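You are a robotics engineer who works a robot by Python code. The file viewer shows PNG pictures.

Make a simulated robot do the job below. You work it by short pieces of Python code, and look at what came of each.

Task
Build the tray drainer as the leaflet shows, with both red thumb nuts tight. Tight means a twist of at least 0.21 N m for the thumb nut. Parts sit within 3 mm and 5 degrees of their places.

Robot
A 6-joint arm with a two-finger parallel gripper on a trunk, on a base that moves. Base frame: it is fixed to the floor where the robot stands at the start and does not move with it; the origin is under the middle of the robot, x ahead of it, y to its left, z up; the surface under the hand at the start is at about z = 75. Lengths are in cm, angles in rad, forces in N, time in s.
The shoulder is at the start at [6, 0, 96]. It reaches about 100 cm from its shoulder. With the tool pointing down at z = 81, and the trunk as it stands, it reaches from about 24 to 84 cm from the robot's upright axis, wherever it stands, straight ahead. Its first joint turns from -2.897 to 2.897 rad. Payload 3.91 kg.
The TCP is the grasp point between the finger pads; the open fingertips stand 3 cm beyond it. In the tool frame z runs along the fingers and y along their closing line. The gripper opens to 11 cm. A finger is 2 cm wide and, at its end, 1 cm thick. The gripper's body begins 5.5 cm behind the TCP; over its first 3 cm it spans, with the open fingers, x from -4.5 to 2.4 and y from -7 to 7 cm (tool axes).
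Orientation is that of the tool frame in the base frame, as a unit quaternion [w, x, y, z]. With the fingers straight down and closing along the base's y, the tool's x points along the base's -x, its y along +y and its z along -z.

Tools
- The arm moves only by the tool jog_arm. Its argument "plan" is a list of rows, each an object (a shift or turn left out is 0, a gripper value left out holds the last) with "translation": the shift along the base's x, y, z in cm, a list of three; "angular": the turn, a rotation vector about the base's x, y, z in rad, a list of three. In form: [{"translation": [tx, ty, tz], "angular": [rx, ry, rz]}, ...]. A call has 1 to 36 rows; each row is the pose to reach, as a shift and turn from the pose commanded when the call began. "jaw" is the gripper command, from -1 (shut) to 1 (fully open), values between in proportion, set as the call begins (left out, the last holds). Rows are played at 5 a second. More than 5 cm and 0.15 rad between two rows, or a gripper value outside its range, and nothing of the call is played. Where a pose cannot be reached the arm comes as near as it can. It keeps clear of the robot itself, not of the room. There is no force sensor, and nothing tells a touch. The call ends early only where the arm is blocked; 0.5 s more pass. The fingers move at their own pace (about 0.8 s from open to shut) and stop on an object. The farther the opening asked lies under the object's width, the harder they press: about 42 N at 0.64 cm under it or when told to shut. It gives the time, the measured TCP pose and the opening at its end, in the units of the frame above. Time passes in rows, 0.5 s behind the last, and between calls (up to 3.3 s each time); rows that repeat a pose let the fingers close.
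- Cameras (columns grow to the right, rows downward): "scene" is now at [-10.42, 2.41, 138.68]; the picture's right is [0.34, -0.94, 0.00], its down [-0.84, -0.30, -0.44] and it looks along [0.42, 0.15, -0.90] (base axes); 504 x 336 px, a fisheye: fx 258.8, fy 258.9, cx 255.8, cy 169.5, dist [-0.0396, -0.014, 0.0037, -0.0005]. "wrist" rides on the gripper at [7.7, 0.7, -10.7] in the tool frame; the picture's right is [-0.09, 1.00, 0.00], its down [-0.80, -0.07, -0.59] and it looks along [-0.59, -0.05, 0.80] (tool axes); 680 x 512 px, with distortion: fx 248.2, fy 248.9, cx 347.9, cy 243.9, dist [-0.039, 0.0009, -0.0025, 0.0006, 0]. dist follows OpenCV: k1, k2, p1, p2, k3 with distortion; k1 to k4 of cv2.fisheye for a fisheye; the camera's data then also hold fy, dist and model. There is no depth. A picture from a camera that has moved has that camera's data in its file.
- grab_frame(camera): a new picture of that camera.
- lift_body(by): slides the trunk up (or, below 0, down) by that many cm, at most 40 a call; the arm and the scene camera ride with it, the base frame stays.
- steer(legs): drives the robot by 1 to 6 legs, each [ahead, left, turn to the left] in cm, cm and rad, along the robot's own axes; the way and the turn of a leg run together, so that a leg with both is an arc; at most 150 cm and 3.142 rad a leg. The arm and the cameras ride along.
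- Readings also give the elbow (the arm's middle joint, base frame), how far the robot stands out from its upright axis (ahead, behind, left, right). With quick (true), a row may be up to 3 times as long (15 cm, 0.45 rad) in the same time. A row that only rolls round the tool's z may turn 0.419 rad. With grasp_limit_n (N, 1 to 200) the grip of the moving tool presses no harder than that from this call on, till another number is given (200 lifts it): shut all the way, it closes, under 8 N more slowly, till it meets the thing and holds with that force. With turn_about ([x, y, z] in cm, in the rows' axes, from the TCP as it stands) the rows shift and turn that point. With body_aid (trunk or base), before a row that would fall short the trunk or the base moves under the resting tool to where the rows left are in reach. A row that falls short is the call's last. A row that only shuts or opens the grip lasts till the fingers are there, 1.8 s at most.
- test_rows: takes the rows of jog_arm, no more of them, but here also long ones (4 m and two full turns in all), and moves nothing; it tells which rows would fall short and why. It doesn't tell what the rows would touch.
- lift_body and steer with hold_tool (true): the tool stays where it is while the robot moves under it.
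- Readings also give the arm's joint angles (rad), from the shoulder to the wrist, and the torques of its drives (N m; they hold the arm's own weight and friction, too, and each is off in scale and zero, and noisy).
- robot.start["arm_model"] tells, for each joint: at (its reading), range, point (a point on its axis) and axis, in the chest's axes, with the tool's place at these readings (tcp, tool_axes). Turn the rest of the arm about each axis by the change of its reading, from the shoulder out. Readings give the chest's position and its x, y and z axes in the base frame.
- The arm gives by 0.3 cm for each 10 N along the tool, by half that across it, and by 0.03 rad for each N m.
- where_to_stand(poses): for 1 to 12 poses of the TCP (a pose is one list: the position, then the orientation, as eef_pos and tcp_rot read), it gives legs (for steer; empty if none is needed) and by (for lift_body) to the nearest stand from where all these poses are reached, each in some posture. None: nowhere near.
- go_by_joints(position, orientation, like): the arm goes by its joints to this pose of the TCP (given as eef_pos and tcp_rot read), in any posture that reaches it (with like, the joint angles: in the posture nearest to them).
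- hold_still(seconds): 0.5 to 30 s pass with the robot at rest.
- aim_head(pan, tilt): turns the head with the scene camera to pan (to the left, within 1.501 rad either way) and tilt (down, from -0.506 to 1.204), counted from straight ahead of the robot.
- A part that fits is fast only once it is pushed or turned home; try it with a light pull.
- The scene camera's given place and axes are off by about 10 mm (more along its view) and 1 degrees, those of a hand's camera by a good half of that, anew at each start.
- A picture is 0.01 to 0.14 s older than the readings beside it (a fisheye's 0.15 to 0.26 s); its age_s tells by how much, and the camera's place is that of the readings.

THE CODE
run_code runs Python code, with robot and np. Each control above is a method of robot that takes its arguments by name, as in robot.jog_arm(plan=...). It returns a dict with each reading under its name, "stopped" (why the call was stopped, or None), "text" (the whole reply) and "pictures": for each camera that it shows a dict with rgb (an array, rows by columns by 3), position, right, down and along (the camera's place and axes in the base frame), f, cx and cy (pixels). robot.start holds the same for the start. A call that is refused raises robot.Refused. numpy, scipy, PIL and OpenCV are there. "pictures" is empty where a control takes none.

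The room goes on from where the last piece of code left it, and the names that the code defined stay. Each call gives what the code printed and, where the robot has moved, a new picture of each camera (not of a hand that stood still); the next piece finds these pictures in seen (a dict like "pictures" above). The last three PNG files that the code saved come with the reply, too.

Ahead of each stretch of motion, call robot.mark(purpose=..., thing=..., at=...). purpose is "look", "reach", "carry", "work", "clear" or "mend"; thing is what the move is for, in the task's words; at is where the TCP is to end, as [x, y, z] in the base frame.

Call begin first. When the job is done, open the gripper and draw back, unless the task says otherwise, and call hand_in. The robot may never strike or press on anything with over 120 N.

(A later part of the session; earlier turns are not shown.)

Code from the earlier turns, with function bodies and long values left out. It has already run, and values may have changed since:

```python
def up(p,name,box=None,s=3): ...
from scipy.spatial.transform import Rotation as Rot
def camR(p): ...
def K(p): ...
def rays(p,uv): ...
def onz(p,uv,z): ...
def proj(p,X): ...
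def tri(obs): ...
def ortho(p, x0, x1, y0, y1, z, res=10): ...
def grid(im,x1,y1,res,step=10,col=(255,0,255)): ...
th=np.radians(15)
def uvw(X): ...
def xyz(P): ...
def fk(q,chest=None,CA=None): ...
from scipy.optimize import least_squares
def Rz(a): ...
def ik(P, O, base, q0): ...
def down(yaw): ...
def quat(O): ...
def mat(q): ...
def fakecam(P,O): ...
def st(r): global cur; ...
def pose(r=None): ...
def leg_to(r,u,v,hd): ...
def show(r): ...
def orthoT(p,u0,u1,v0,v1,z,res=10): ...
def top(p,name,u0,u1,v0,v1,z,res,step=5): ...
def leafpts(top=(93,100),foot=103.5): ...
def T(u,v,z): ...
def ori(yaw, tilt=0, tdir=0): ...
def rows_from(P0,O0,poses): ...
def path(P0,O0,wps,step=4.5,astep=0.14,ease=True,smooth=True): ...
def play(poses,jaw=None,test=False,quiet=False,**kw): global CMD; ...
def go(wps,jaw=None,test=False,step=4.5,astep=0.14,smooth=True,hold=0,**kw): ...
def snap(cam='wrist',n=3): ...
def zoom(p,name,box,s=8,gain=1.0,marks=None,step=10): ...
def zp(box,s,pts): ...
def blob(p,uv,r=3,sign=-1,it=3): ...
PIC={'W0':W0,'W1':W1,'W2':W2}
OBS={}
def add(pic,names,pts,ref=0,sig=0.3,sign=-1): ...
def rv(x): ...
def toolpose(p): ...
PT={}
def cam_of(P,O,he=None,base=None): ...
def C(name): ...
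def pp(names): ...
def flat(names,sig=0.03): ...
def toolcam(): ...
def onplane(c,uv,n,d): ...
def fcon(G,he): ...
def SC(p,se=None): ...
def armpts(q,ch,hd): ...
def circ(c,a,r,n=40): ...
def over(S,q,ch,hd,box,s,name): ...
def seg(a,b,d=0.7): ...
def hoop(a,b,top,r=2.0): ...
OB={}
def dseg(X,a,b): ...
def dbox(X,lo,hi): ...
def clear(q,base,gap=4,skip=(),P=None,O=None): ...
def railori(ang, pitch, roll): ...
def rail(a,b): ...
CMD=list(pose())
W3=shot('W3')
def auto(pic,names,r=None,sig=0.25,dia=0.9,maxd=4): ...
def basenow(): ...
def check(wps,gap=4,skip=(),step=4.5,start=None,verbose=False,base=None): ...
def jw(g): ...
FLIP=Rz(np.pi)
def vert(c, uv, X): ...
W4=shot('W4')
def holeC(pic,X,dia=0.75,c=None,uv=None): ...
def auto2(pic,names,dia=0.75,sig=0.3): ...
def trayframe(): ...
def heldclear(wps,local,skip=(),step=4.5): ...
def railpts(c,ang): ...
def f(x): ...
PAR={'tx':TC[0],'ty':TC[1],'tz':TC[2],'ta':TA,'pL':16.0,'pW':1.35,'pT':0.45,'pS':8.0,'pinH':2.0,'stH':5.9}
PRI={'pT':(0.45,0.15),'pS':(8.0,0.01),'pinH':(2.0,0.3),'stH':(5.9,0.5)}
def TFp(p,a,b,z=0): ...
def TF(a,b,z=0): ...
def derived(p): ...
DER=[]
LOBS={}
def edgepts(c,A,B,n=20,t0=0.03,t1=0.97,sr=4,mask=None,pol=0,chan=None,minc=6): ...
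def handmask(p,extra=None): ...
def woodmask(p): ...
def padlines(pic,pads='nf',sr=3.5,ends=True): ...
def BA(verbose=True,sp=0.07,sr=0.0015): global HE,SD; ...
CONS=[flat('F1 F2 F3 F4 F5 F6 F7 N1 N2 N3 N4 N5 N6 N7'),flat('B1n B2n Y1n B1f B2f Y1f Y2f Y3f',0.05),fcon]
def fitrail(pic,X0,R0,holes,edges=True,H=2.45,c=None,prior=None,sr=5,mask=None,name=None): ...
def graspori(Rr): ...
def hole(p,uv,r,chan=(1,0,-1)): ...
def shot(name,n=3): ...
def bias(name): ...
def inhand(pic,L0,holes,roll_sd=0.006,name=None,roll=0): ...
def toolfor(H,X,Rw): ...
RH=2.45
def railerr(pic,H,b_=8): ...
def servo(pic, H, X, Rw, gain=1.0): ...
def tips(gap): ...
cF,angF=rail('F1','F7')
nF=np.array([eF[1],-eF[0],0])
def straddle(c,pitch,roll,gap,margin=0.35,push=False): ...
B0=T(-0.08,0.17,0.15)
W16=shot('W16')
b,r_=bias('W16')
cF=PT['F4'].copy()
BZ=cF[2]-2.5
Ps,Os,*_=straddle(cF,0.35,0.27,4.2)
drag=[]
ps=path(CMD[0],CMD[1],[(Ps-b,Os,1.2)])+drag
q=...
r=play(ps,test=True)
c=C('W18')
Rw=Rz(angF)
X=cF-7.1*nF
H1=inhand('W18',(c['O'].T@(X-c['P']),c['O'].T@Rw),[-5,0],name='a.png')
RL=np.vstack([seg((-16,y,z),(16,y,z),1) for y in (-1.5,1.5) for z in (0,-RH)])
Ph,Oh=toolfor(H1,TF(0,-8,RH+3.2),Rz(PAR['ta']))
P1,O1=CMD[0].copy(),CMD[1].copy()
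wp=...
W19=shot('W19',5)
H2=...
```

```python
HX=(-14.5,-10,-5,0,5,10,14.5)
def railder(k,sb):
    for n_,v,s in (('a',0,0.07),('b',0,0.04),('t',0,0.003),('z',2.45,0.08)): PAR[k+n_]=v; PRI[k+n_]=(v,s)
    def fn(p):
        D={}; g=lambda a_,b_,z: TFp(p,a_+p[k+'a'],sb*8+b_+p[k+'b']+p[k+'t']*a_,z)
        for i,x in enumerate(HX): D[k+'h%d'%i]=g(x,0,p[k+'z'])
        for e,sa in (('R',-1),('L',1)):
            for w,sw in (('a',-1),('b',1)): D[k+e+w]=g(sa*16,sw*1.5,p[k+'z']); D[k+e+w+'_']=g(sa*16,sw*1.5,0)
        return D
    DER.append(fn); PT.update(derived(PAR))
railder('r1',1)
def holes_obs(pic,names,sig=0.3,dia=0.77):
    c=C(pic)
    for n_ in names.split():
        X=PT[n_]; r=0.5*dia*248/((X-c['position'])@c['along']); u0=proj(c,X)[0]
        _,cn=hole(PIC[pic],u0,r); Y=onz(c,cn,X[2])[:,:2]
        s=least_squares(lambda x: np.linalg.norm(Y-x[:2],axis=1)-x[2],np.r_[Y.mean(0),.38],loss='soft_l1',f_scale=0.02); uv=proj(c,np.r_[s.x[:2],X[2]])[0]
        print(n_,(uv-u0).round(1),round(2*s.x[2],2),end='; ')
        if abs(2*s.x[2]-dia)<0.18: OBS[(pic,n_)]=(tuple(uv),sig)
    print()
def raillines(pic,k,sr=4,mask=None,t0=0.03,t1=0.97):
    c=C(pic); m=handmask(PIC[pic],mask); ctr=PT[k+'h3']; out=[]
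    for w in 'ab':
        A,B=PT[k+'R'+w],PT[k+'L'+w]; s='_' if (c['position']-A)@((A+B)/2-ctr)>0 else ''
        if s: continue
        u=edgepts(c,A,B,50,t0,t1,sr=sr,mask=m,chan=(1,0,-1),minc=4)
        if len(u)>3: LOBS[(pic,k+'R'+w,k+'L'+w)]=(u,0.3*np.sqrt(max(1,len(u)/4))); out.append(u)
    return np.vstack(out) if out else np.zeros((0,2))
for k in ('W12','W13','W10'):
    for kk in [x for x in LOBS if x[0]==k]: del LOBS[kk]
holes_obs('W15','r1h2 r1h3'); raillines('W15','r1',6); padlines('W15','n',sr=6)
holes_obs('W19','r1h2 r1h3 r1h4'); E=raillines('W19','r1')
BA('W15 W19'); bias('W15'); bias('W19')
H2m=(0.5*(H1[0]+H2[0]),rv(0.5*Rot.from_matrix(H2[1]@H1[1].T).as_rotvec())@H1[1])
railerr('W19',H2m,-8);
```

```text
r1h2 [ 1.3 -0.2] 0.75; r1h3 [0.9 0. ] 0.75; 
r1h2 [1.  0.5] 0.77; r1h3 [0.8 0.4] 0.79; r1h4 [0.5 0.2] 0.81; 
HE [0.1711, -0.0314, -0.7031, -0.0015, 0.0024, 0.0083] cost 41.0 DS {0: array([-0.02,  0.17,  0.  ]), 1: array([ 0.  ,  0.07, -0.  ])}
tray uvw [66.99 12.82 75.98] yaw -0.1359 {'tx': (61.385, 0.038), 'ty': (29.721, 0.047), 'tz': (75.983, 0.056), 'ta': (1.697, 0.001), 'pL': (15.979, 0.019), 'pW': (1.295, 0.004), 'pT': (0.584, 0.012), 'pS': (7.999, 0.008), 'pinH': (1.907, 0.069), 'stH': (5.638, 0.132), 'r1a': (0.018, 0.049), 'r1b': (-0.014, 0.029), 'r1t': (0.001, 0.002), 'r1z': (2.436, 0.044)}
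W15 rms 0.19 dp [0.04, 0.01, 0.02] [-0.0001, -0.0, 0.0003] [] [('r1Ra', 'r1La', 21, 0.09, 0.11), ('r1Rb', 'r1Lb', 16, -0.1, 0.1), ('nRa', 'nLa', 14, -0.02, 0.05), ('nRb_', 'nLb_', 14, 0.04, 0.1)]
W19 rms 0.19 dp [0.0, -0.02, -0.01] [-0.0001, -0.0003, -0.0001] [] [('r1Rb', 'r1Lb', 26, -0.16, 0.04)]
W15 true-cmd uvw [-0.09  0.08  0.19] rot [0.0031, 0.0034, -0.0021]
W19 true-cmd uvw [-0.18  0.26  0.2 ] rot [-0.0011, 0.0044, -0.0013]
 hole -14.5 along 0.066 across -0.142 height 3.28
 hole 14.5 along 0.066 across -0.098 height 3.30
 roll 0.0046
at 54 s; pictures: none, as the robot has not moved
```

```python
Pc,Oc=servo('W19',H2m,TF(0,-8,RH+1.3),Rz(PAR['ta']),0.8)
go([(np.r_[Pc[:2],CMD[0][2]-0.7],Oc,0.7),(Pc,Oc,0.5)])
W20=shot('W20'); holes_obs('W20','r1h2 r1h3 r1h4'); raillines('W20','r1'); BA('W20'); b,_=bias('W20')
H3=inhand('W20',H2m,[-5,0]); railerr('W20',H3,-8)
if b[2]<0.33 and abs(H3[0][2]-H2m[0][2])<0.1:
    robot.mark(purpose="work", thing="second rail", at=(Pc-[0,0,1.3]).round(1).tolist())
    go([(CMD[0]-[0,0,1.65],CMD[1],0.6)])
    W21=shot('W21'); holes_obs('W21','r1h2 r1h3 r1h4'); raillines('W21','r1'); BA('W21'); b,_=bias('W21')
    H4=inhand('W21',H3,[-5,0]); railerr('W21',H4,-8)
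```

```text
t 55.4 stopped None TCP uvw [58.93 13.48 80.78] rot(err from down, table axes) [1.442, -0.029, 0.212] gap 2.96
   q [0.63, 0.897, 0.0, 1.653, 0.34, 0.67, -2.096] tau [1.28, -20.11, 0.1, -2.8, -0.49, -0.04, -0.06] base [13.3  30.07] 0.511 chest z 104.01
   meas-cmd uvw [-0.24  0.38  0.11]
r1h2 [1.4 0.6] 0.77; r1h3 [1.  0.4] 0.78; r1h4 [0.8 0.1] 0.77; 
HE [0.1728, -0.0276, -0.7038, -0.0014, 0.0023, 0.0083] cost 42.9 DS {0: array([-0.03,  0.18,  0.  ]), 1: array([-0.  ,  0.07, -0.  ])}
tray uvw [66.98 12.82 75.98] yaw -0.1359 {'tx': (61.383, 0.037), 'ty': (29.725, 0.047), 'tz': (75.981, 0.056), 'ta': (1.697, 0.001), 'pL': (15.979, 0.019), 'pW': (1.295, 0.004), 'pT': (0.583, 0.012), 'pS': (7.999, 0.008), 'pinH': (1.908, 0.069), 'stH': (5.64, 0.132), 'r1a': (0.027, 0.047), 'r1b': (-0.017, 0.028), 'r1t': (0.0, 0.001), 'r1z': (2.433, 0.042)}
W20 rms 0.17 dp [0.02, -0.03, 0.02] [0.0002, -0.0005, -0.0004] [] [('r1Rb', 'r1Lb', 23, -0.16, 0.03)]
W20 true-cmd uvw [-0.14  0.28  0.12] rot [0.0011, 0.001, -0.0011]
railfit rms 0.41 dia [0.77, 0.82] edges [19, 14] sd [0.0125, 0.0092, 0.0292, 0.0059, 0.004, 0.0018]
in hand [-0.299, -0.001, 1.202] axis [-0.978, -0.0038, 0.2086] up [-0.2085, -0.0009, -0.978]
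 hole -14.5 along 0.027 across 0.036 height 1.18
 hole 14.5 along 0.027 across 0.043 height 1.31
 roll -0.0016
t 56.4 stopped None TCP uvw [59.04 13.46 79.53] rot(err from down, table axes) [1.442, -0.03, 0.215] gap 2.96
   q [0.632, 0.929, 0.0, 1.644, 0.349, 0.651, -2.11] tau [1.77, -14.8, -0.2, -2.61, -0.75, -0.8, -0.07] base [13.29 30.06] 0.509 chest z 104.12
   meas-cmd uvw [-0.12  0.36  0.51]
r1h2 [1.  1.2] 0.77; r1h3 [0.6 0.9] 0.74; r1h4 [0.3 0.6] 0.77; 
HE [0.1741, -0.0246, -0.7057, -0.0012, 0.0023, 0.0084] cost 44.8 DS {0: array([-0.03,  0.18,  0.  ]), 1: array([-0.  ,  0.07, -0.01])}
tray uvw [66.99 12.83 75.98] yaw -0.1359 {'tx': (61.384, 0.036), 'ty': (29.728, 0.047), 'tz': (75.982, 0.055), 'ta': (1.697, 0.001), 'pL': (15.98, 0.019), 'pW': (1.295, 0.004), 'pT': (0.582, 0.012), 'pS': (8.0, 0.008), 'pinH': (1.908, 0.069), 'stH': (5.64, 0.132), 'r1a': (0.037, 0.046), 'r1b': (-0.017, 0.028), 'r1t': (0.0, 0.001), 'r1z': (2.435, 0.041)}
W21 rms 0.18 dp [-0.0, -0.05, -0.0] [-0.0, -0.0004, -0.0003] [] [('r1Rb', 'r1Lb', 21, -0.16, 0.05)]
W21 true-cmd uvw [-0.14  0.29  0.53] rot [0.0027, 0.0025, -0.0019]
railfit rms 3.13 dia [0.76, 1.07] edges [18, 14] sd [0.0132, 0.0107, 0.0368, 0.006, 0.0051, 0.0019]
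in hand [-0.305, 0.007, 1.124] axis [-0.98, -0.0026, 0.1992] up [-0.1992, -0.001, -0.98]
 hole -14.5 along 0.056 across 0.032 height -0.14
 hole 14.5 along 0.052 across 0.030 height 0.30
 roll 0.0002
at 56 s; pictures: scene, wrist
```

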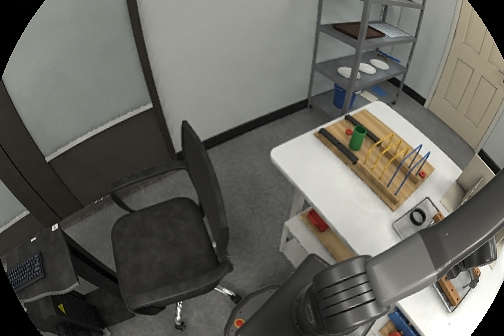

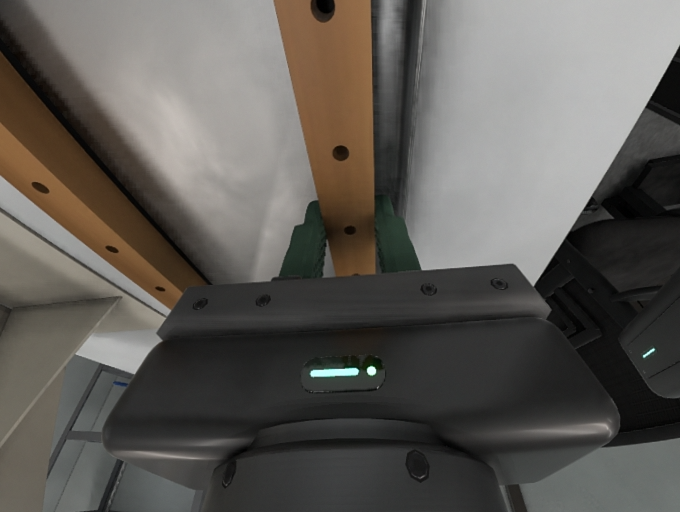

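```python
zoom(W16,'a.png',(470,140,680,345),6,2.0)
zoom(W4,'b.png',(395,100,680,335),5,2.0)
zoom(W3,'c.png',(135,210,275,285),10,2.0)
```

```text
at 56 s; pictures: a.png, b.png, c.png
```

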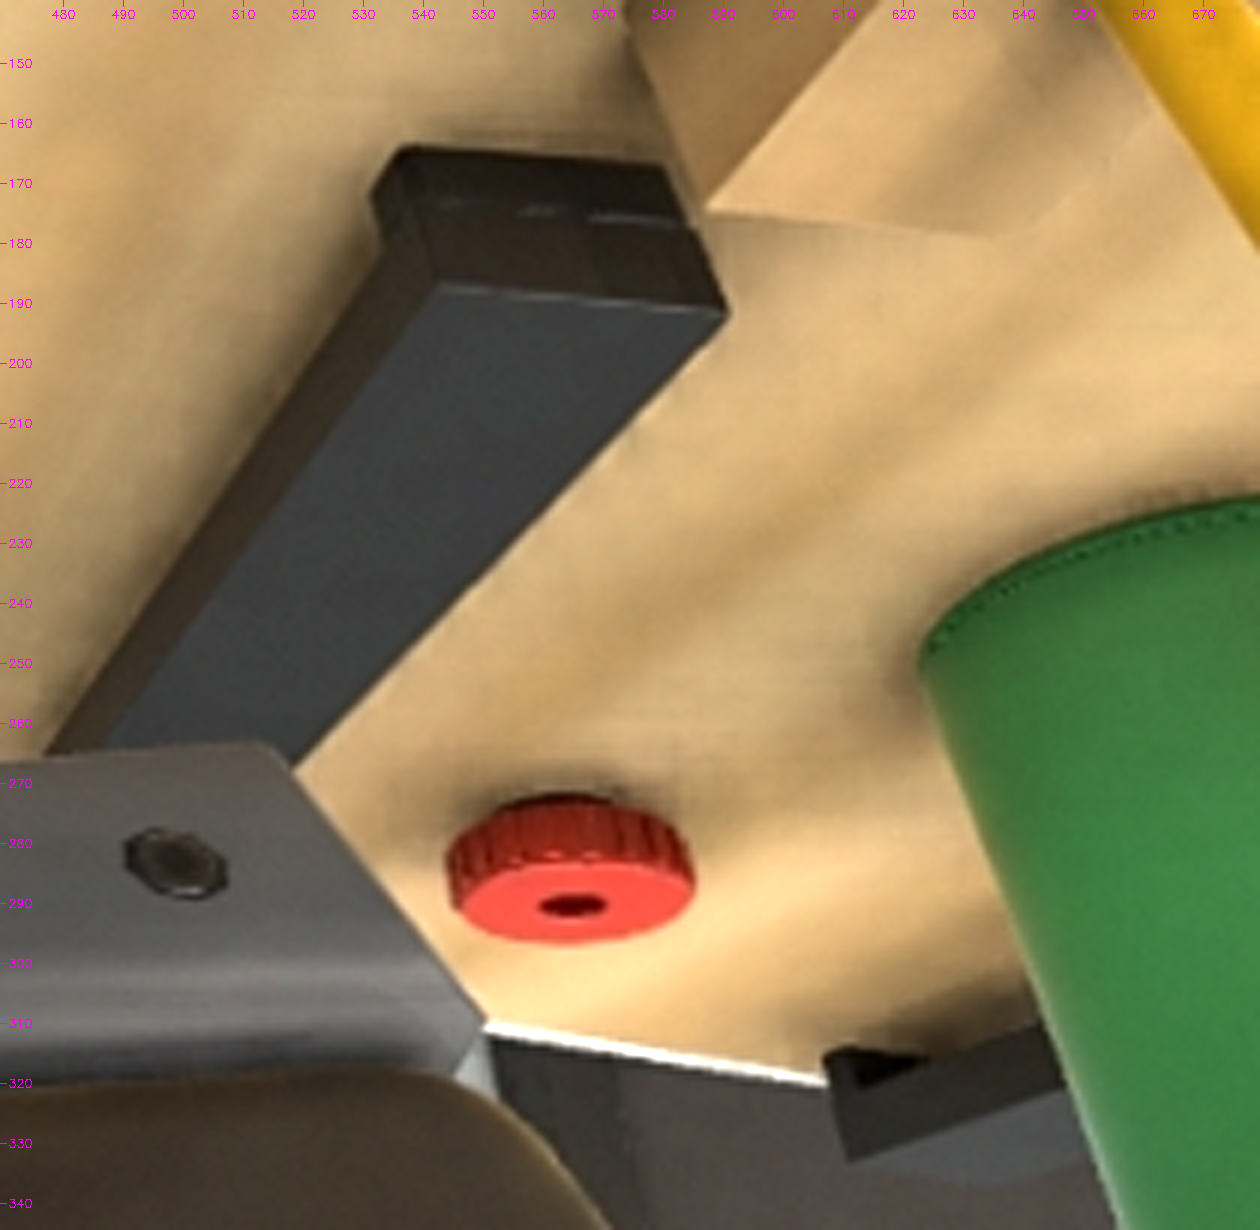

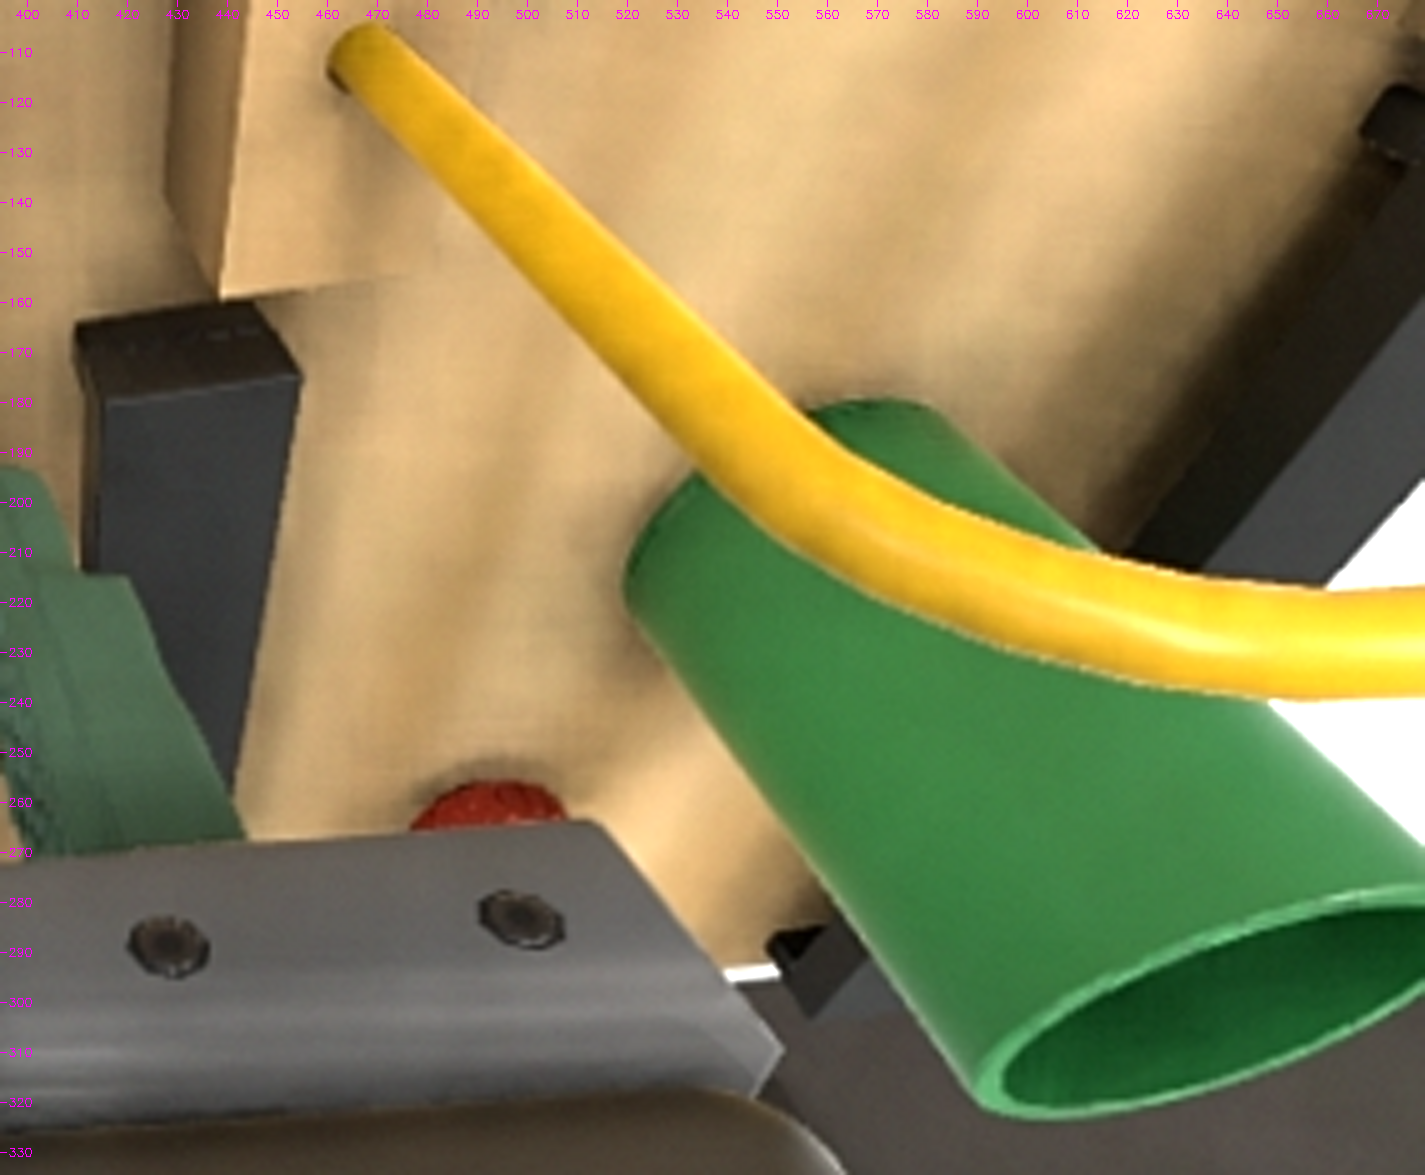

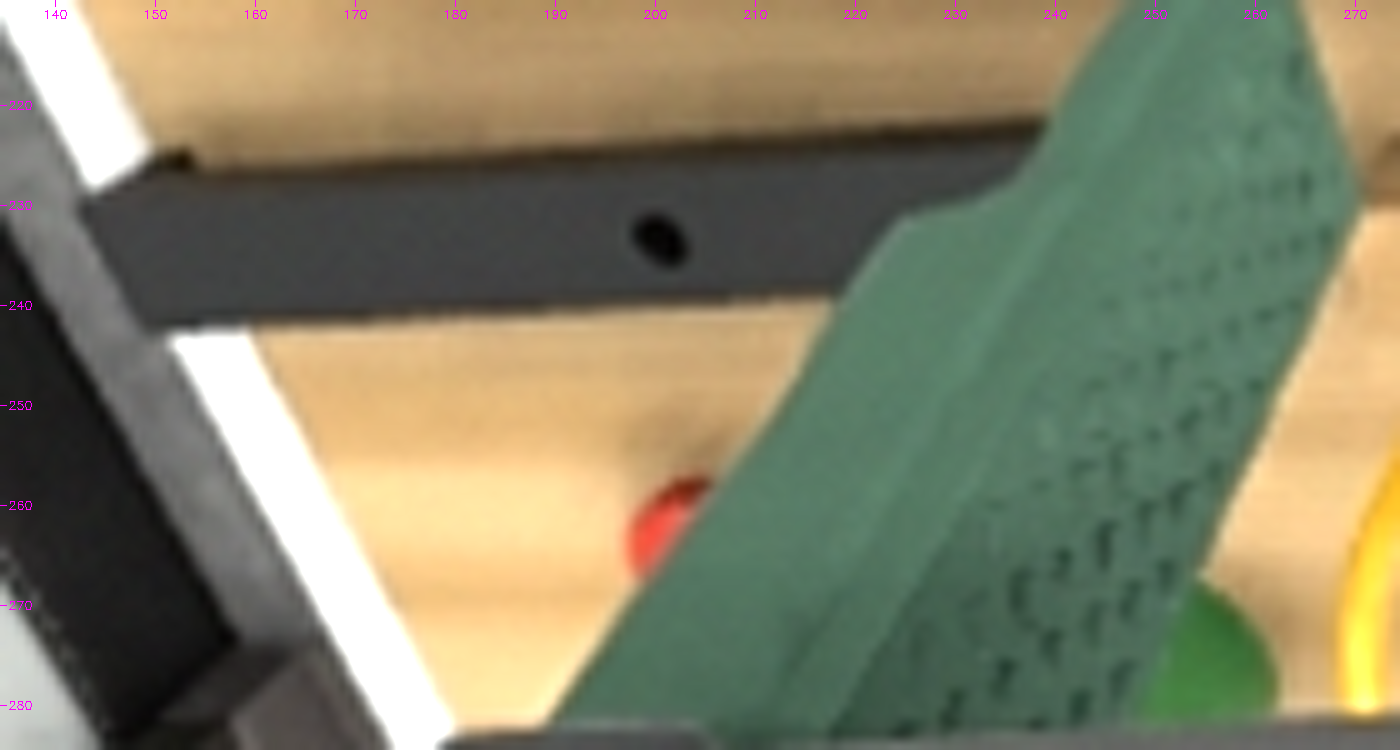

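```python
c4,c16,c3,c2,c1=[C(k) for k in ('W4','W16','W3','W2','W1')]
z16=lambda pts: zp((470,140),6,pts); z4=lambda pts: zp((395,100),5,pts); z3=lambda pts: zp((135,210),10,pts)
A,e=tri([(c16,z16([(440,283)])[0]),(c4,z4([(106,403)])[0]),(c2,zp((30,155),6,[(625,654)])[0])]); print('far bar right far corner',uvw(A),e)
B,e=tri([(c16,z16([(729,313)])[0]),(c4,z4([(301,373)])[0]),(c2,zp((30,155),6,[(672,703)])[0])]); print('near corner',uvw(B),e,np.linalg.norm(A-B))
print('seam',vert(c16,z16([(692,222)])[0],B),'bottom',vert(c16,z16([(668,165)])[0],B),vert(c16,z16([(404,145)])[0],A))
zb=(A[2]+B[2])/2
Lp=onz(c3,z3([(75,205),(145,333)]),zb); print('left corners',uvw(Lp),np.linalg.norm(Lp[0]-A),np.linalg.norm(Lp[1]-B)); pp('barFh nutAh')
print('lip',uvw(onz(c16,z16([(404,145),(369,198)]),BZ)),uvw(onz(c3,z3([(152,148),(190,146)]),BZ)))
Xn=onz(c1,zp((395,115),7,[(786,120),(776,207),(1428,90),(1392,164),(1100,146)]),zb); print('near bar',uvw(Xn))
print('near bar from W16/W4',uvw(onz(c16,z16([(847,1163)]),zb)),uvw(onz(c4,z4([(811,1018)]),zb)))
def circfit(Y):
    s=least_squares(lambda x: np.linalg.norm(Y[:,:2]-x[:2],axis=1)-x[2],np.r_[Y[:,:2].mean(0),1]); return np.r_[s.x[:2],Y[0,2]],s.x[2],np.abs(s.fun).max()
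X,e=tri([(c16,z16([(573,905)])[0]),(c2,zp((30,155),6,[(562,868)])[0])]); print('nutB tri',uvw(X),e)
zn=PT['nutAh'][2]; PT['nutB']=onz(c16,z16([(573,905)]),zn)[0]; print('nutB',uvw(PT['nutB']))
X,r,e=circfit(onz(c16,z16([(460,905),(500,935),(570,944),(650,925),(694,885),(640,863),(570,863),(490,880)]),zn)); print('nutB rim',uvw(X),r,e)
X,r,e=circfit(onz(c16,z16([(539,907),(607,903),(573,894),(573,917)]),zn)); print('nutB hole',r)
Xf=onz(c16,z16([(570,863)]),zn)[0]; print('knurl bottom',vert(c16,z16([(560,797)])[0],Xf))
for z in (84.5,84.9,85.3):
    X,r,e=circfit(onz(c4,z4([(978,1095),(1050,1120),(1200,1095),(1400,1010),(1400,885),(1250,908),(1100,975),(1000,1050)]),z)); X2,r2,e2=circfit(onz(c1,zp((395,115),7,[(965,465),(1143,405),(1085,362),(1020,520),(1110,480),(1000,400)]),z)); print(z,uvw(X),r,e,uvw(X2),r2)
X,r,e=circfit(onz(c4,z4([(624,575),(650,515),(690,478),(820,408),(880,397),(930,408)]),BZ)); print('cup foot',uvw(X),r,e)
```

```text
far bar right far corner [[85.67 65.61 77.73]] [array([-1.3, -0.9]), array([-0.6, -0.2]), array([0. , 0.6])]
near corner [[83.18 65.53 77.81]] [array([-1.4, -1.6]), array([-1. , -0.4]), array([-0.2,  0.8])] 2.494544304481503
seam (np.float64(76.6883418768929), np.float64(0.026177953725481866)) bottom (np.float64(75.82818753517486), np.float64(0.019804229660654517)) (np.float64(75.77120017867344), np.float64(0.05443705116570471))
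left corners [[85.78 86.39 77.77]
 [83.23 86.42 77.77]] 20.781599541197018 20.889552820094995
barFh [84.55 75.8  78.07] [0.07 0.09 0.1 ]
nutAh [88.32 42.91 77.45] [0.04 0.05 0.08]
lip [[85.65 65.55 75.81]
 [85.67 66.26 75.81]] [[85.88 86.39 75.81]
 [85.87 85.64 75.81]]
near bar [[65.46 64.71 77.77]
 [68.18 65.08 77.77]
 [66.16 85.81 77.77]
 [68.44 85.63 77.77]
 [67.11 75.36 77.77]]
near bar from W16/W4 [[67.96 86.16 77.77]] [[68.12 85.87 77.77]]
nutB tri [[77.66 77.69 77.63]] [array([ 0.2, -0.7]), array([-0.3,  0.2])]
nutB [[77.39 78.14 77.45]]
nutB rim [[77.42 78.08 77.45]] 1.4809434473168661 0.11850055307628415
nutB hole 0.4310581639559653
knurl bottom (np.float64(76.31023873886413), np.float64(0.06586561855130305))
84.5 [[71.66 73.22 84.5 ]] 3.052802089623065 0.20559959254647175 [[74.2  71.99 84.5 ]] 2.676006750387371
84.9 [[72.57 72.31 84.9 ]] 2.891779511736566 0.1947550715473847 [[74.01 71.67 84.9 ]] 2.6552812052248953
85.3 [[73.47 71.4  85.3 ]] 2.730756933858263 0.18391055051514016 [[73.82 71.35 85.3 ]] 2.634555660061672
cup foot [[73.48 71.55 75.81]] 2.631259000784951 0.04602091764872318
at 56 s; pictures: none, as the robot has not moved
```

```python
railder('r2',-1)
OB['rail2']=(RL@Rz(PAR['ta']).T+TF(0,-8,RH),0)
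CUP=T(73.55,71.45,75.8)
OB['cup']=(np.vstack([circ(CUP+[0,0,z],np.array([0,0,1.]),2.65,32) for z in (2,4,6,8,9.5)]),0.0)
B0=T(-0.14,0.2,0.14)
cB=T(67.0,75.4,77.9); angB=th+np.pi/2-0.018
Ob=railori(angB,0,0)@FLIP; Pb=cB+2.2*np.array([np.cos(angB),np.sin(angB),0])+[0,0,1.35]
P1,O1=CMD[0].copy(),CMD[1].copy(); Pu=P1+[0,0,0.4]
wp=[(Pu+[0,0,4],O1,3),(T(58.5,24,88),O1),(T(59,58,90),Ob),(T(64.5,75,88),Ob),(Pb+[0,0,4.5]-B0,Ob,3)]
check(wp+[(Pb,Ob)],3.8,start=(Pu,O1),skip=('rail2',))
robot.mark(purpose="clear", thing="second rail", at=Pu.round(1).tolist())
play([(Pu,O1)],jaw=jw(3.8))
W22=shot('W22')
assert cur['finger_gap']>3.5
robot.mark(purpose="reach", thing="first clamp bar", at=Pb.round(1).tolist())
go(wp)
W23=shot('W23')
zoom(W23,'a.png',(0,0,680,300),2.3,1.6,marks=proj(C('W23'),[cB,PT['nutB'],PT['barFh']]),step=50)
S8=snap('scene',6); s8=SC(S8)
zoom(S8,'b.png',(385,185,504,320),8,1.1,marks=proj(s8,[PT['r%dh%d'%(k,i)] for k in (1,2) for i in range(7)]))
```

```text
22 rows; ik err 0.00 min elbow 0.92 q end [-0.62  1.22  0.    0.92 -0.    1.   -0.69] worst (1.1, 'cup', 'body')
t 57.2 stopped None TCP uvw [58.96 13.23 79.7 ] rot(err from down, table axes) [1.441, -0.027, 0.216] gap 3.77
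   q [0.634, 0.927, 0.0, 1.646, 0.347, 0.653, -2.11] tau [-0.27, -19.25, 0.02, -2.21, -0.14, 0.15, -0.11] base [13.3  30.05] 0.509 chest z 104.06
   meas-cmd uvw [-0.2   0.13  0.28]
t 62.6 stopped None TCP uvw [67.1  77.47 83.66] rot(err from down, table axes) [1.556, 0.003, 0.0] gap 3.77
   q [-0.616, 1.145, 0.0, 0.942, 0.003, 1.056, -0.693] tau [-0.28, -26.64, -0.19, -6.35, -0.54, 0.01, -0.16] base [13.29 30.06] 0.509 chest z 104.11
   meas-cmd uvw [-0.08  0.07  0.05]
at 63 s; pictures: scene, wrist, a.png, b.png
```

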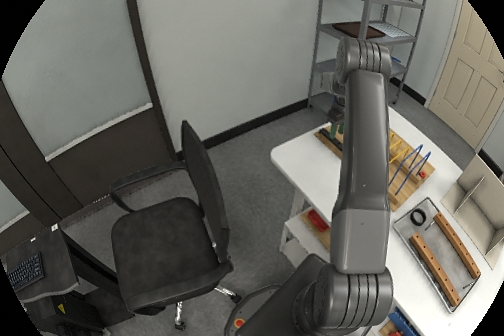

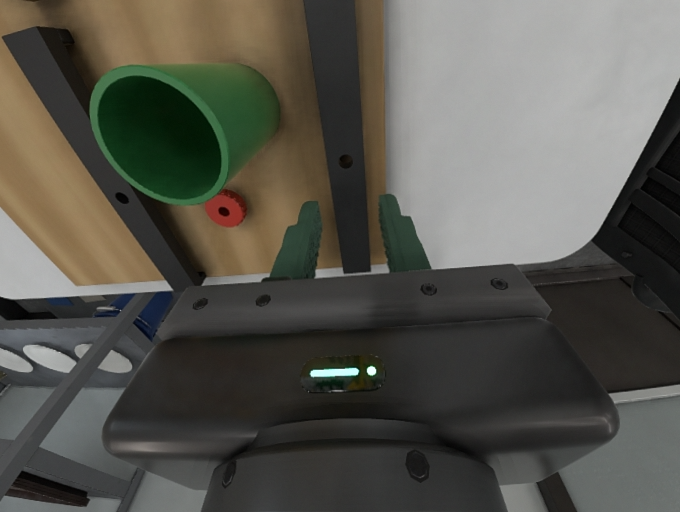

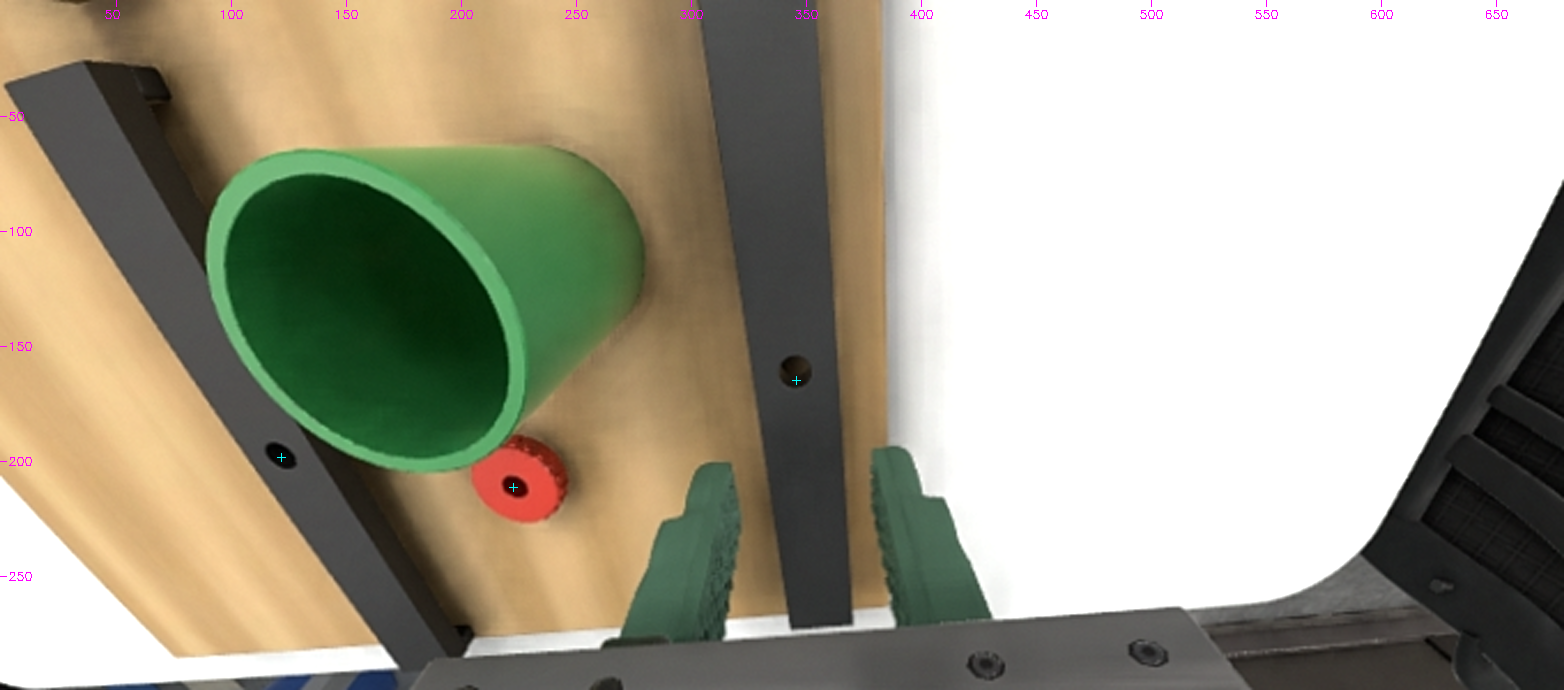

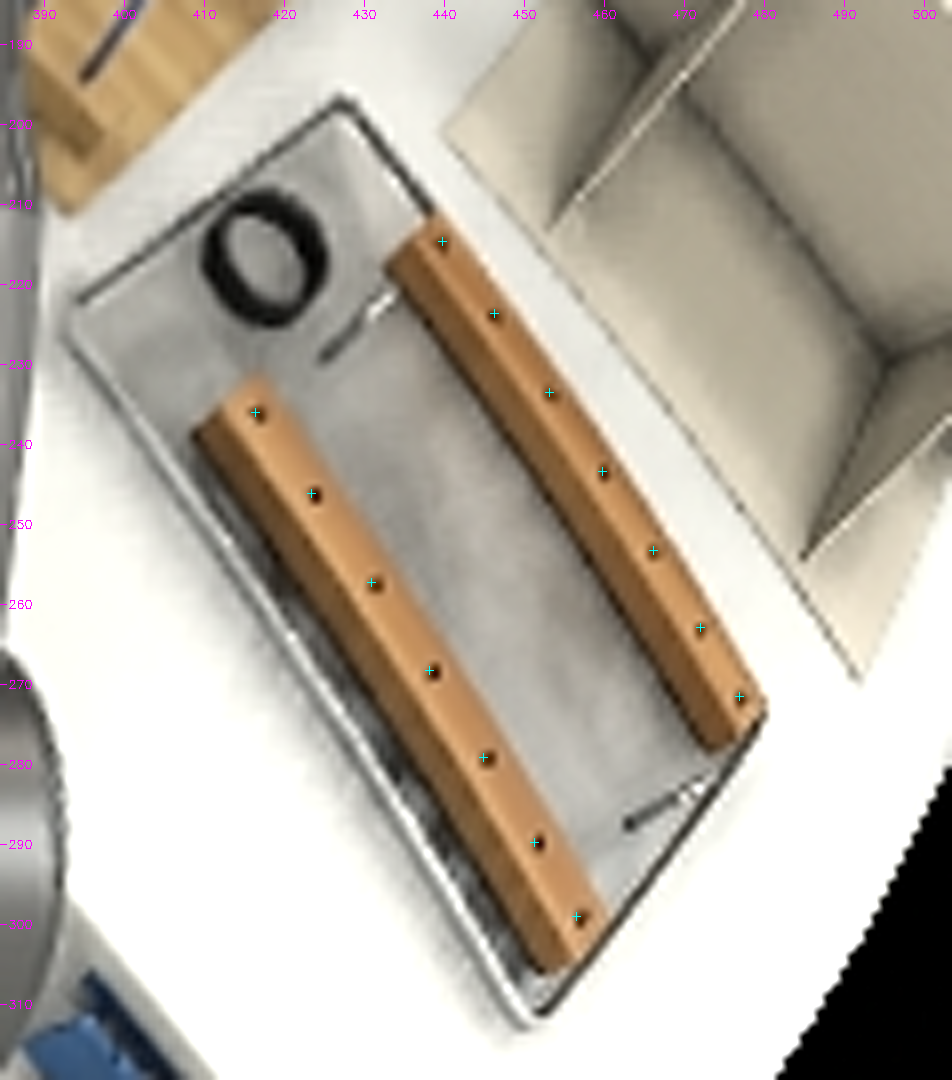

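```python
def holefit(pic,X,dia,chan=(1/3,1/3,1/3),c=None,uv=None,n=np.array([0,0,1.])):
    c=c or C(pic); r=0.5*dia*248/((X-c['position'])@c['along']); u0=proj(c,X)[0] if uv is None else np.array(uv,float)
    _,cn=hole(PIC[pic],u0,r,chan); e1=np.cross(n,[0.1,1,0.05]); e1/=np.linalg.norm(e1); E=np.stack([e1,np.cross(n,e1)],1)
    Y=(onplane(c,cn,n,X@n)-X)@E
    s=least_squares(lambda x: np.linalg.norm(Y-x[:2],axis=1)-x[2],np.r_[Y.mean(0),dia/2],loss='soft_l1',f_scale=0.02); Xc=X+E@s.x[:2]
    return tuple(proj(c,Xc)[0]),2*s.x[2],Xc
uv,d,_=holefit('W23',PT['barFh'],0.95,(0,0,1)); print(uv,d); OBS[('W23','barFh')]=(uv,0.3)
uv,d,_=holefit('W23',cB,0.95,(0,0,1),uv=(345.5,161)); print(uv,d); OBS[('W23','barNh')]=(uv,0.3)
add('W1','barNh',zp((395,115),7,[(1100,146)]),3.2)
for k in ('W16','W23'):
    uv,d,_=holefit(k,PT['nutB'],0.86,(1,0,0)); print(uv,d); OBS[(k,'nutB')]=(uv,0.3)
CONS+=[flat('barFh barNh',0.02),flat('nutAh nutB',0.02)]
PT['barNh']=cB.copy()
holes_obs('W22','r1h2 r1h3 r1h4 r2h2 r2h3'); raillines('W22','r1'); raillines('W22','r2',5)
BA('W22 W23'); pp('barNh barFh nutB nutAh'); b,r_=bias('W23')
c=C('W23'); zb=PT['barNh'][2]; m=handmask(W23)
e0=np.array([np.cos(angB),np.sin(angB),0]); n0=np.array([e0[1],-e0[0],0]); res=[]
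for s_ in (-1,1):
    u=edgepts(c,PT['barNh']-10*e0+s_*1.25*n0,PT['barNh']+10*e0+s_*1.25*n0,40,sr=5,mask=m); Y=onz(c,u,zb)-PT['barNh']; res.append(np.polyfit(Y@e0,Y@n0,1)); 
print(res)
print('end',(onz(c,[(356.5,272.3)],zb)-PT['barNh'])@e0)
Y=onz(c,zp((0,0),2.3,[(5,84),(86,61)]),zb); print('far bar end',uvw(Y),np.linalg.norm(Y[0]-Y[1]),np.linalg.norm(Y.mean(0)-PT['barFh']))
print('lip',vert(c,zp((0,0),2.3,[(160,68)])[0],Y[1]),vert(c,zp((0,0),2.3,[(135,66)])[0],Y[1]),uvw(onz(c,zp((0,0),2.3,[(160,68),(171,97)]),BZ)))
for z in (85.1,85.3,85.5):
    X,r,e=circfit(onz(c,zp((0,0),2.3,[(206,260),(240,170),(310,149),(400,178),(490,265),(526,360),(500,445),(425,473),(330,445),(240,360)]),z)); print(z,uvw(X),r,e)
X,r,e=circfit(onz(c,zp((0,0),2.3,[(555,147),(610,178),(640,230),(643,275),(630,305)]),BZ)); print('cup foot',uvw(X),r,e)
```

```text
(np.float64(121.6315443498849), np.float64(197.73093509478394)) 0.9649212153112476
(np.float64(345.27885450068294), np.float64(161.2558673839399)) 0.9675579658100255
(np.float64(565.1096405680719), np.float64(290.4558024589447)) 0.9090220971378032
(np.float64(223.44746494935606), np.float64(211.18382491508783)) 0.8785748547002878
r1h2 [-0.7  1.1] 0.77; r1h3 [-0.3  1.3] 0.79; r1h4 [-0.3  1.2] 0.77; r2h2 [0.7 1.4] 0.78; r2h3 [0.2 1.6] 0.8; 
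HE [0.1748, -0.0245, -0.7079, -0.0011, 0.0023, 0.0083] cost 49.3 DS {0: array([-0.03,  0.18,  0.  ]), 1: array([-0.01,  0.07, -0.01])}
tray uvw [66.98 12.83 75.99] yaw -0.1359 {'tx': (61.383, 0.034), 'ty': (29.725, 0.045), 'tz': (75.99, 0.054), 'ta': (1.697, 0.001), 'pL': (15.977, 0.018), 'pW': (1.295, 0.004), 'pT': (0.582, 0.012), 'pS': (7.999, 0.007), 'pinH': (1.906, 0.069), 'stH': (5.637, 0.132), 'r1a': (0.039, 0.04), 'r1b': (-0.015, 0.025), 'r1t': (0.0, 0.001), 'r1z': (2.441, 0.037), 'r2a': (0.01, 0.043), 'r2b': (-0.009, 0.031), 'r2t': (0.0, 0.002), 'r2z': (2.475, 0.046)}
W22 rms 0.22 dp [0.02, -0.01, -0.07] [-0.0003, -0.0002, -0.0001] [] [('r1Rb', 'r1Lb', 22, -0.17, 0.04), ('r2Ra', 'r2La', 22, -0.0, 0.08), ('r2Rb', 'r2Lb', 18, -0.06, 0.08)]
W23 rms 0.02 dp [0.01, 0.03, 0.01] [0.0001, -0.0001, 0.0001] [] []
barNh [67.01 75.1  78.09] [0.05 0.06 0.08]
barFh [84.54 75.77 78.08] [0.05 0.06 0.07]
nutB [77.37 78.16 77.45] [0.06 0.06 0.07]
nutAh [88.32 42.91 77.45] [0.04 0.05 0.07]
W23 true-cmd uvw [-0.14  0.11  0.16] rot [0.0001, 0.003, 0.0034]
[array([-0. , -1.3]), array([-0.01,  1.3 ])]
end [10.36]
far bar end [[85.67 65.39 78.09]
 [83.1  65.43 78.09]] 2.5728234768473954 10.364081636412445
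lip (np.float64(75.9976552136603), np.float64(0.024324211015495572)) (np.float64(76.75532706044908), np.float64(0.025711741095247403)) [[83.27 65.41 75.81]
 [83.39 66.05 75.81]]
85.1 [[73.93 71.32 85.1 ]] 2.665410074438743 0.026030439492636948
85.3 [[73.78 71.29 85.3 ]] 2.6124409944890434 0.025513142556819357
85.5 [[73.63 71.25 85.5 ]] 2.559471914539202 0.024995845620722434
cup foot [[73.71 71.2  75.81]] 2.5057472331801693 0.012485651558246769
at 63 s; pictures: none, as the robot has not moved
```

```python
BZ=75.88; CUP=T(73.67,71.23,BZ)
OB['cup']=(np.vstack([circ(CUP+[0,0,z],np.array([0,0,1.]),2.6,32) for z in (2,4,6,8,9.6)]),0.0)
angB=angB-0.5*(res[0][0]+res[1][0]); eB=np.array([np.cos(angB),np.sin(angB),0])
Ob=railori(angB,0,0)@FLIP; Pb=PT['barNh']+2.3*eB; Pb[2]=79.35
check([(Pb,Ob)],3.8)
go([(Pb-b,Ob,1.6)])
play([tuple(CMD)]*3,jaw=-1)
W24=shot('W24')
def fitbar(pic,X0,R0,prior,c=None,sr=5,name=None,W=1.3):
    # bar frame: origin in the hole at the top face, x along it, z up
    c=c or C(pic); X=X0.copy(); Rr=R0.copy(); m=handmask(PIC[pic])
    for it in range(2):
        uv,d,_=holefit(pic,X,0.96,(0,0,1),c=c,n=Rr[:,2]); ln=[]
        for sy in (-1,1):
            A=np.array([-10.3,sy*W,0]); B=np.array([10.3,sy*W,0])
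            u=edgepts(c,X+Rr@A,X+Rr@B,50,sr=sr if it==0 else 2.5,mask=m,minc=4)
            if len(u)>3: ln.append((A,B,u,rays(c,u)))
        def f(x):
            Xx=X+x[:3]; Rx=rv(x[3:6])@Rr; o=[(proj(c,Xx)[0]-uv)/0.2]
            for A,B,u,r in ln:
                n=np.cross(Xx+Rx@A-c['position'],Xx+Rx@B-c['position']); n/=np.linalg.norm(n); o.append(248*(r@n)/(r@c['along'])/(0.25*np.sqrt(max(1,len(u)/5))))
            return np.concatenate(o+[prior(Xx,Rx),x[:3]/2,x[3:]/0.3])
        s=least_squares(f,np.zeros(6),loss='soft_l1'); X=X+s.x[:3]; Rr=rv(s.x[3:])@Rr
    print('barfit rms %.2f dia %.2f'%(np.sqrt((s.fun**2).mean()),d),[len(l[2]) for l in ln],'sd',np.sqrt(np.diag(np.linalg.inv(s.jac.T@s.jac))).round(4).tolist())
    if name: zoom(PIC[pic],name,(200,0,520,290),4,1.6,marks=np.vstack([l[2] for l in ln]+[[uv]]),step=20)
    return X,Rr
def barhand(pic,H0,name=None,z=None):
    tc=toolcam(); tc['rgb']=PIC[pic]['rgb']
    X,Rr=fitbar(pic,H0[0],H0[1],lambda X,Rx: [Rx[1,2]/0.005,(Rx[2,0]-H0[1][2,0])/0.005]+([(X[2]-z)/0.04] if z else []),c=tc,name=name)
    print('in hand',X.round(3).tolist(),'axis',Rr[:,0].round(4).tolist(),'up',Rr[:,2].round(4).tolist()); return X,Rr
c=C('W24'); H0=(c['O'].T@(PT['barNh']-c['P']),c['O'].T@Rz(angB)); print(H0[0])
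H1=barhand('W24',H0,'a.png')
```

```text
1 rows; ik err 0.00 min elbow 0.93 q end [-0.61  1.22  0.    0.93 -0.    0.99 -0.7 ] worst (1.2, 'cup', 'body')
t 63.9 stopped None TCP uvw [66.93 77.51 79.5 ] rot(err from down, table axes) [1.556, 0.003, 0.0] gap 3.77
   q [-0.616, 1.211, 0.0, 0.937, 0.003, 0.993, -0.693] tau [-0.19, -27.39, -0.33, -6.38, -0.55, -0.05, -0.12] base [13.29 30.06] 0.509 chest z 104.11
   meas-cmd uvw [-0.25  0.21  0.31]
t 65.0 stopped None TCP uvw [66.95 77.42 79.47] rot(err from down, table axes) [1.556, 0.003, -0.002] gap 2.47
   q [-0.616, 1.211, 0.0, 0.935, 0.003, 0.998, -0.693] tau [-1.16, -27.09, 0.19, -6.09, -0.66, 0.2, -0.06] base [13.29 30.06] 0.509 chest z 104.11
   meas-cmd uvw [-0.24  0.13  0.28]
[ 2.38 -0.01  1.37]
barfit rms 0.53 dia 0.96 [22, 18] sd [0.0223, 0.0065, 0.044, 0.005, 0.0053, 0.0016]
in hand [2.37, -0.005, 1.424] axis [-1.0, 0.0023, -0.0002] up [0.0002, 0.0001, -1.0]
at 65 s; pictures: scene, wrist, a.png
```

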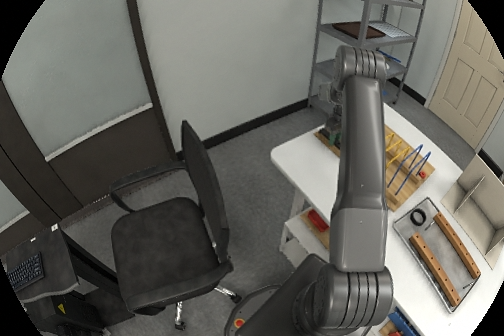

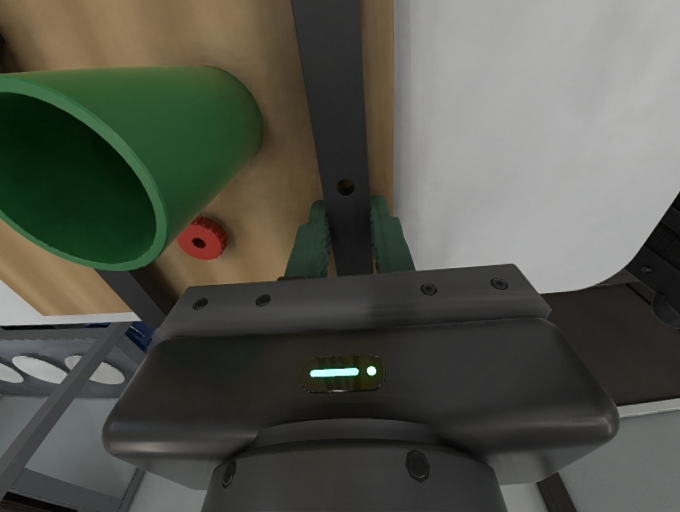

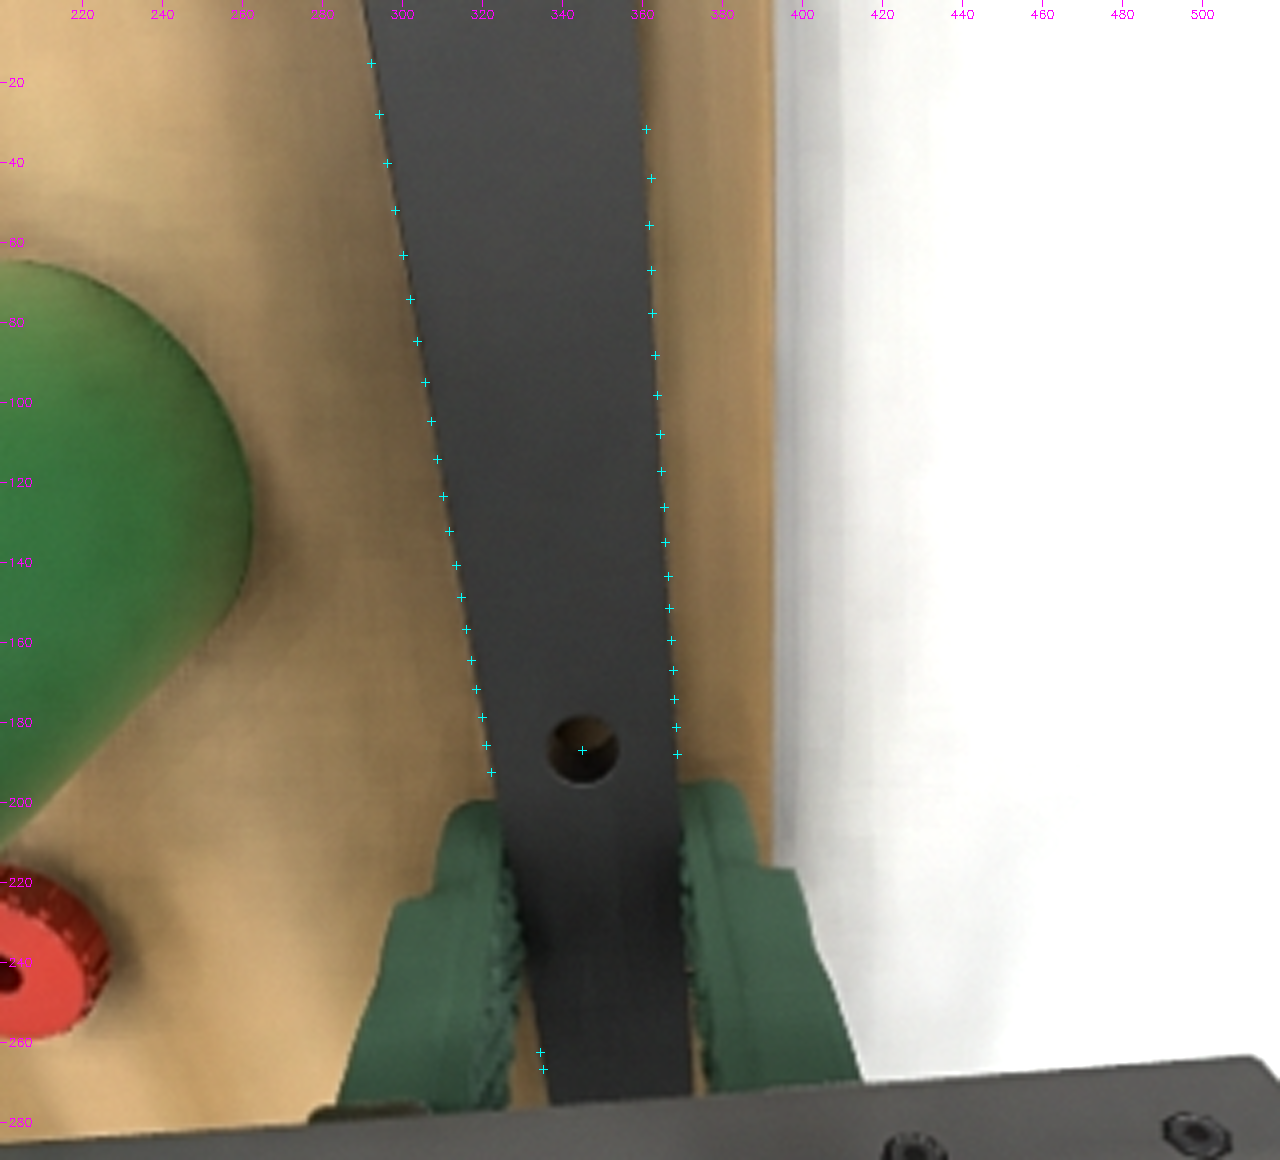

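```python
BL=np.vstack([seg((-10.4,y,z),(10.4,y,z),1) for y in (-1.3,1.3) for z in (0,-2.2)])
def barR(): return Rz(PAR['ta']-np.pi/2)
Ph,Oh=toolfor(H1,TF(-14.5,0,8.2),barR())
P1,O1=CMD[0].copy(),CMD[1].copy()
def blend(Oa,Ob,t): return rv(t*Rot.from_matrix(Ob@Oa.T).as_rotvec())@Oa
wp=[(P1+T(-0.3,0.3,4),O1,2.5),(T(60,72,87),blend(O1,Oh,0.06)),(T(57,48,89),blend(O1,Oh,0.4)),(T(62,15,89),blend(O1,Oh,0.85)),(Ph-B0+T(0,1.5,1.5),Oh),(Ph-B0,Oh,2.5)]
check(wp,2.5); heldclear(wp,BL@H1[1].T+H1[0])
robot.mark(purpose="carry", thing="first clamp bar", at=(Ph-[0,0,4.4]).round(1).tolist())
go(wp,step=4.3)
W25=shot('W25',5)
if cur['finger_gap']>2:
    zoom(W25,'a.png',(0,0,680,300),2.3,1.3,marks=proj(C('W25'),[PT['r%dh%d'%(k,i)] for k in (1,2) for i in range(7)]+[PT['sRb'],PT['sRt']]),step=50)
```

```text
25 rows; ik err 0.00 min elbow 0.92 q end [ 0.74  0.99  0.    1.24 -0.    0.91 -0.36] worst (1.4, 'cup', 'body')
held: [(2.8, 'cup'), (3.0, 'cup'), (2.4, 'Y3'), (4.8, 'Y3'), (6.9, 'Y3'), (7.6, 'Y3'), (7.3, 'Y3'), (6.0, 'Y3'), (4.2, 'Y3'), (3.8, 'Y2'), (3.5, 'Y1'), (3.1, 'B2'), (2.5, 'B1'), (4.4, 'B1'), (7.0, 'rail2'), (4.6, 'studs'), (3.8, 'studs'), (5.2, 'studs'), (6.9, 'rail2'), (6.9, 'rail2'), (6.5, 'rail1'), (4.9, 'studs'), (2.3, 'studs'), (1.0, 'studs'), (0.9, 'studs')]
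t 71.0 stopped None TCP uvw [67.16 -1.85 85.72] rot(err from down, table axes) [-0.132, 0.001, 0.004] gap 2.47
   q [0.742, 0.97, 0.0, 1.265, 0.003, 0.906, -0.363] tau [-0.58, -23.91, -0.02, -5.39, -0.55, -0.01, -0.01] base [13.29 30.06] 0.509 chest z 104.01
   meas-cmd uvw [-0.35  0.22  0.25]
at 71 s; pictures: scene, wrist, a.png
```

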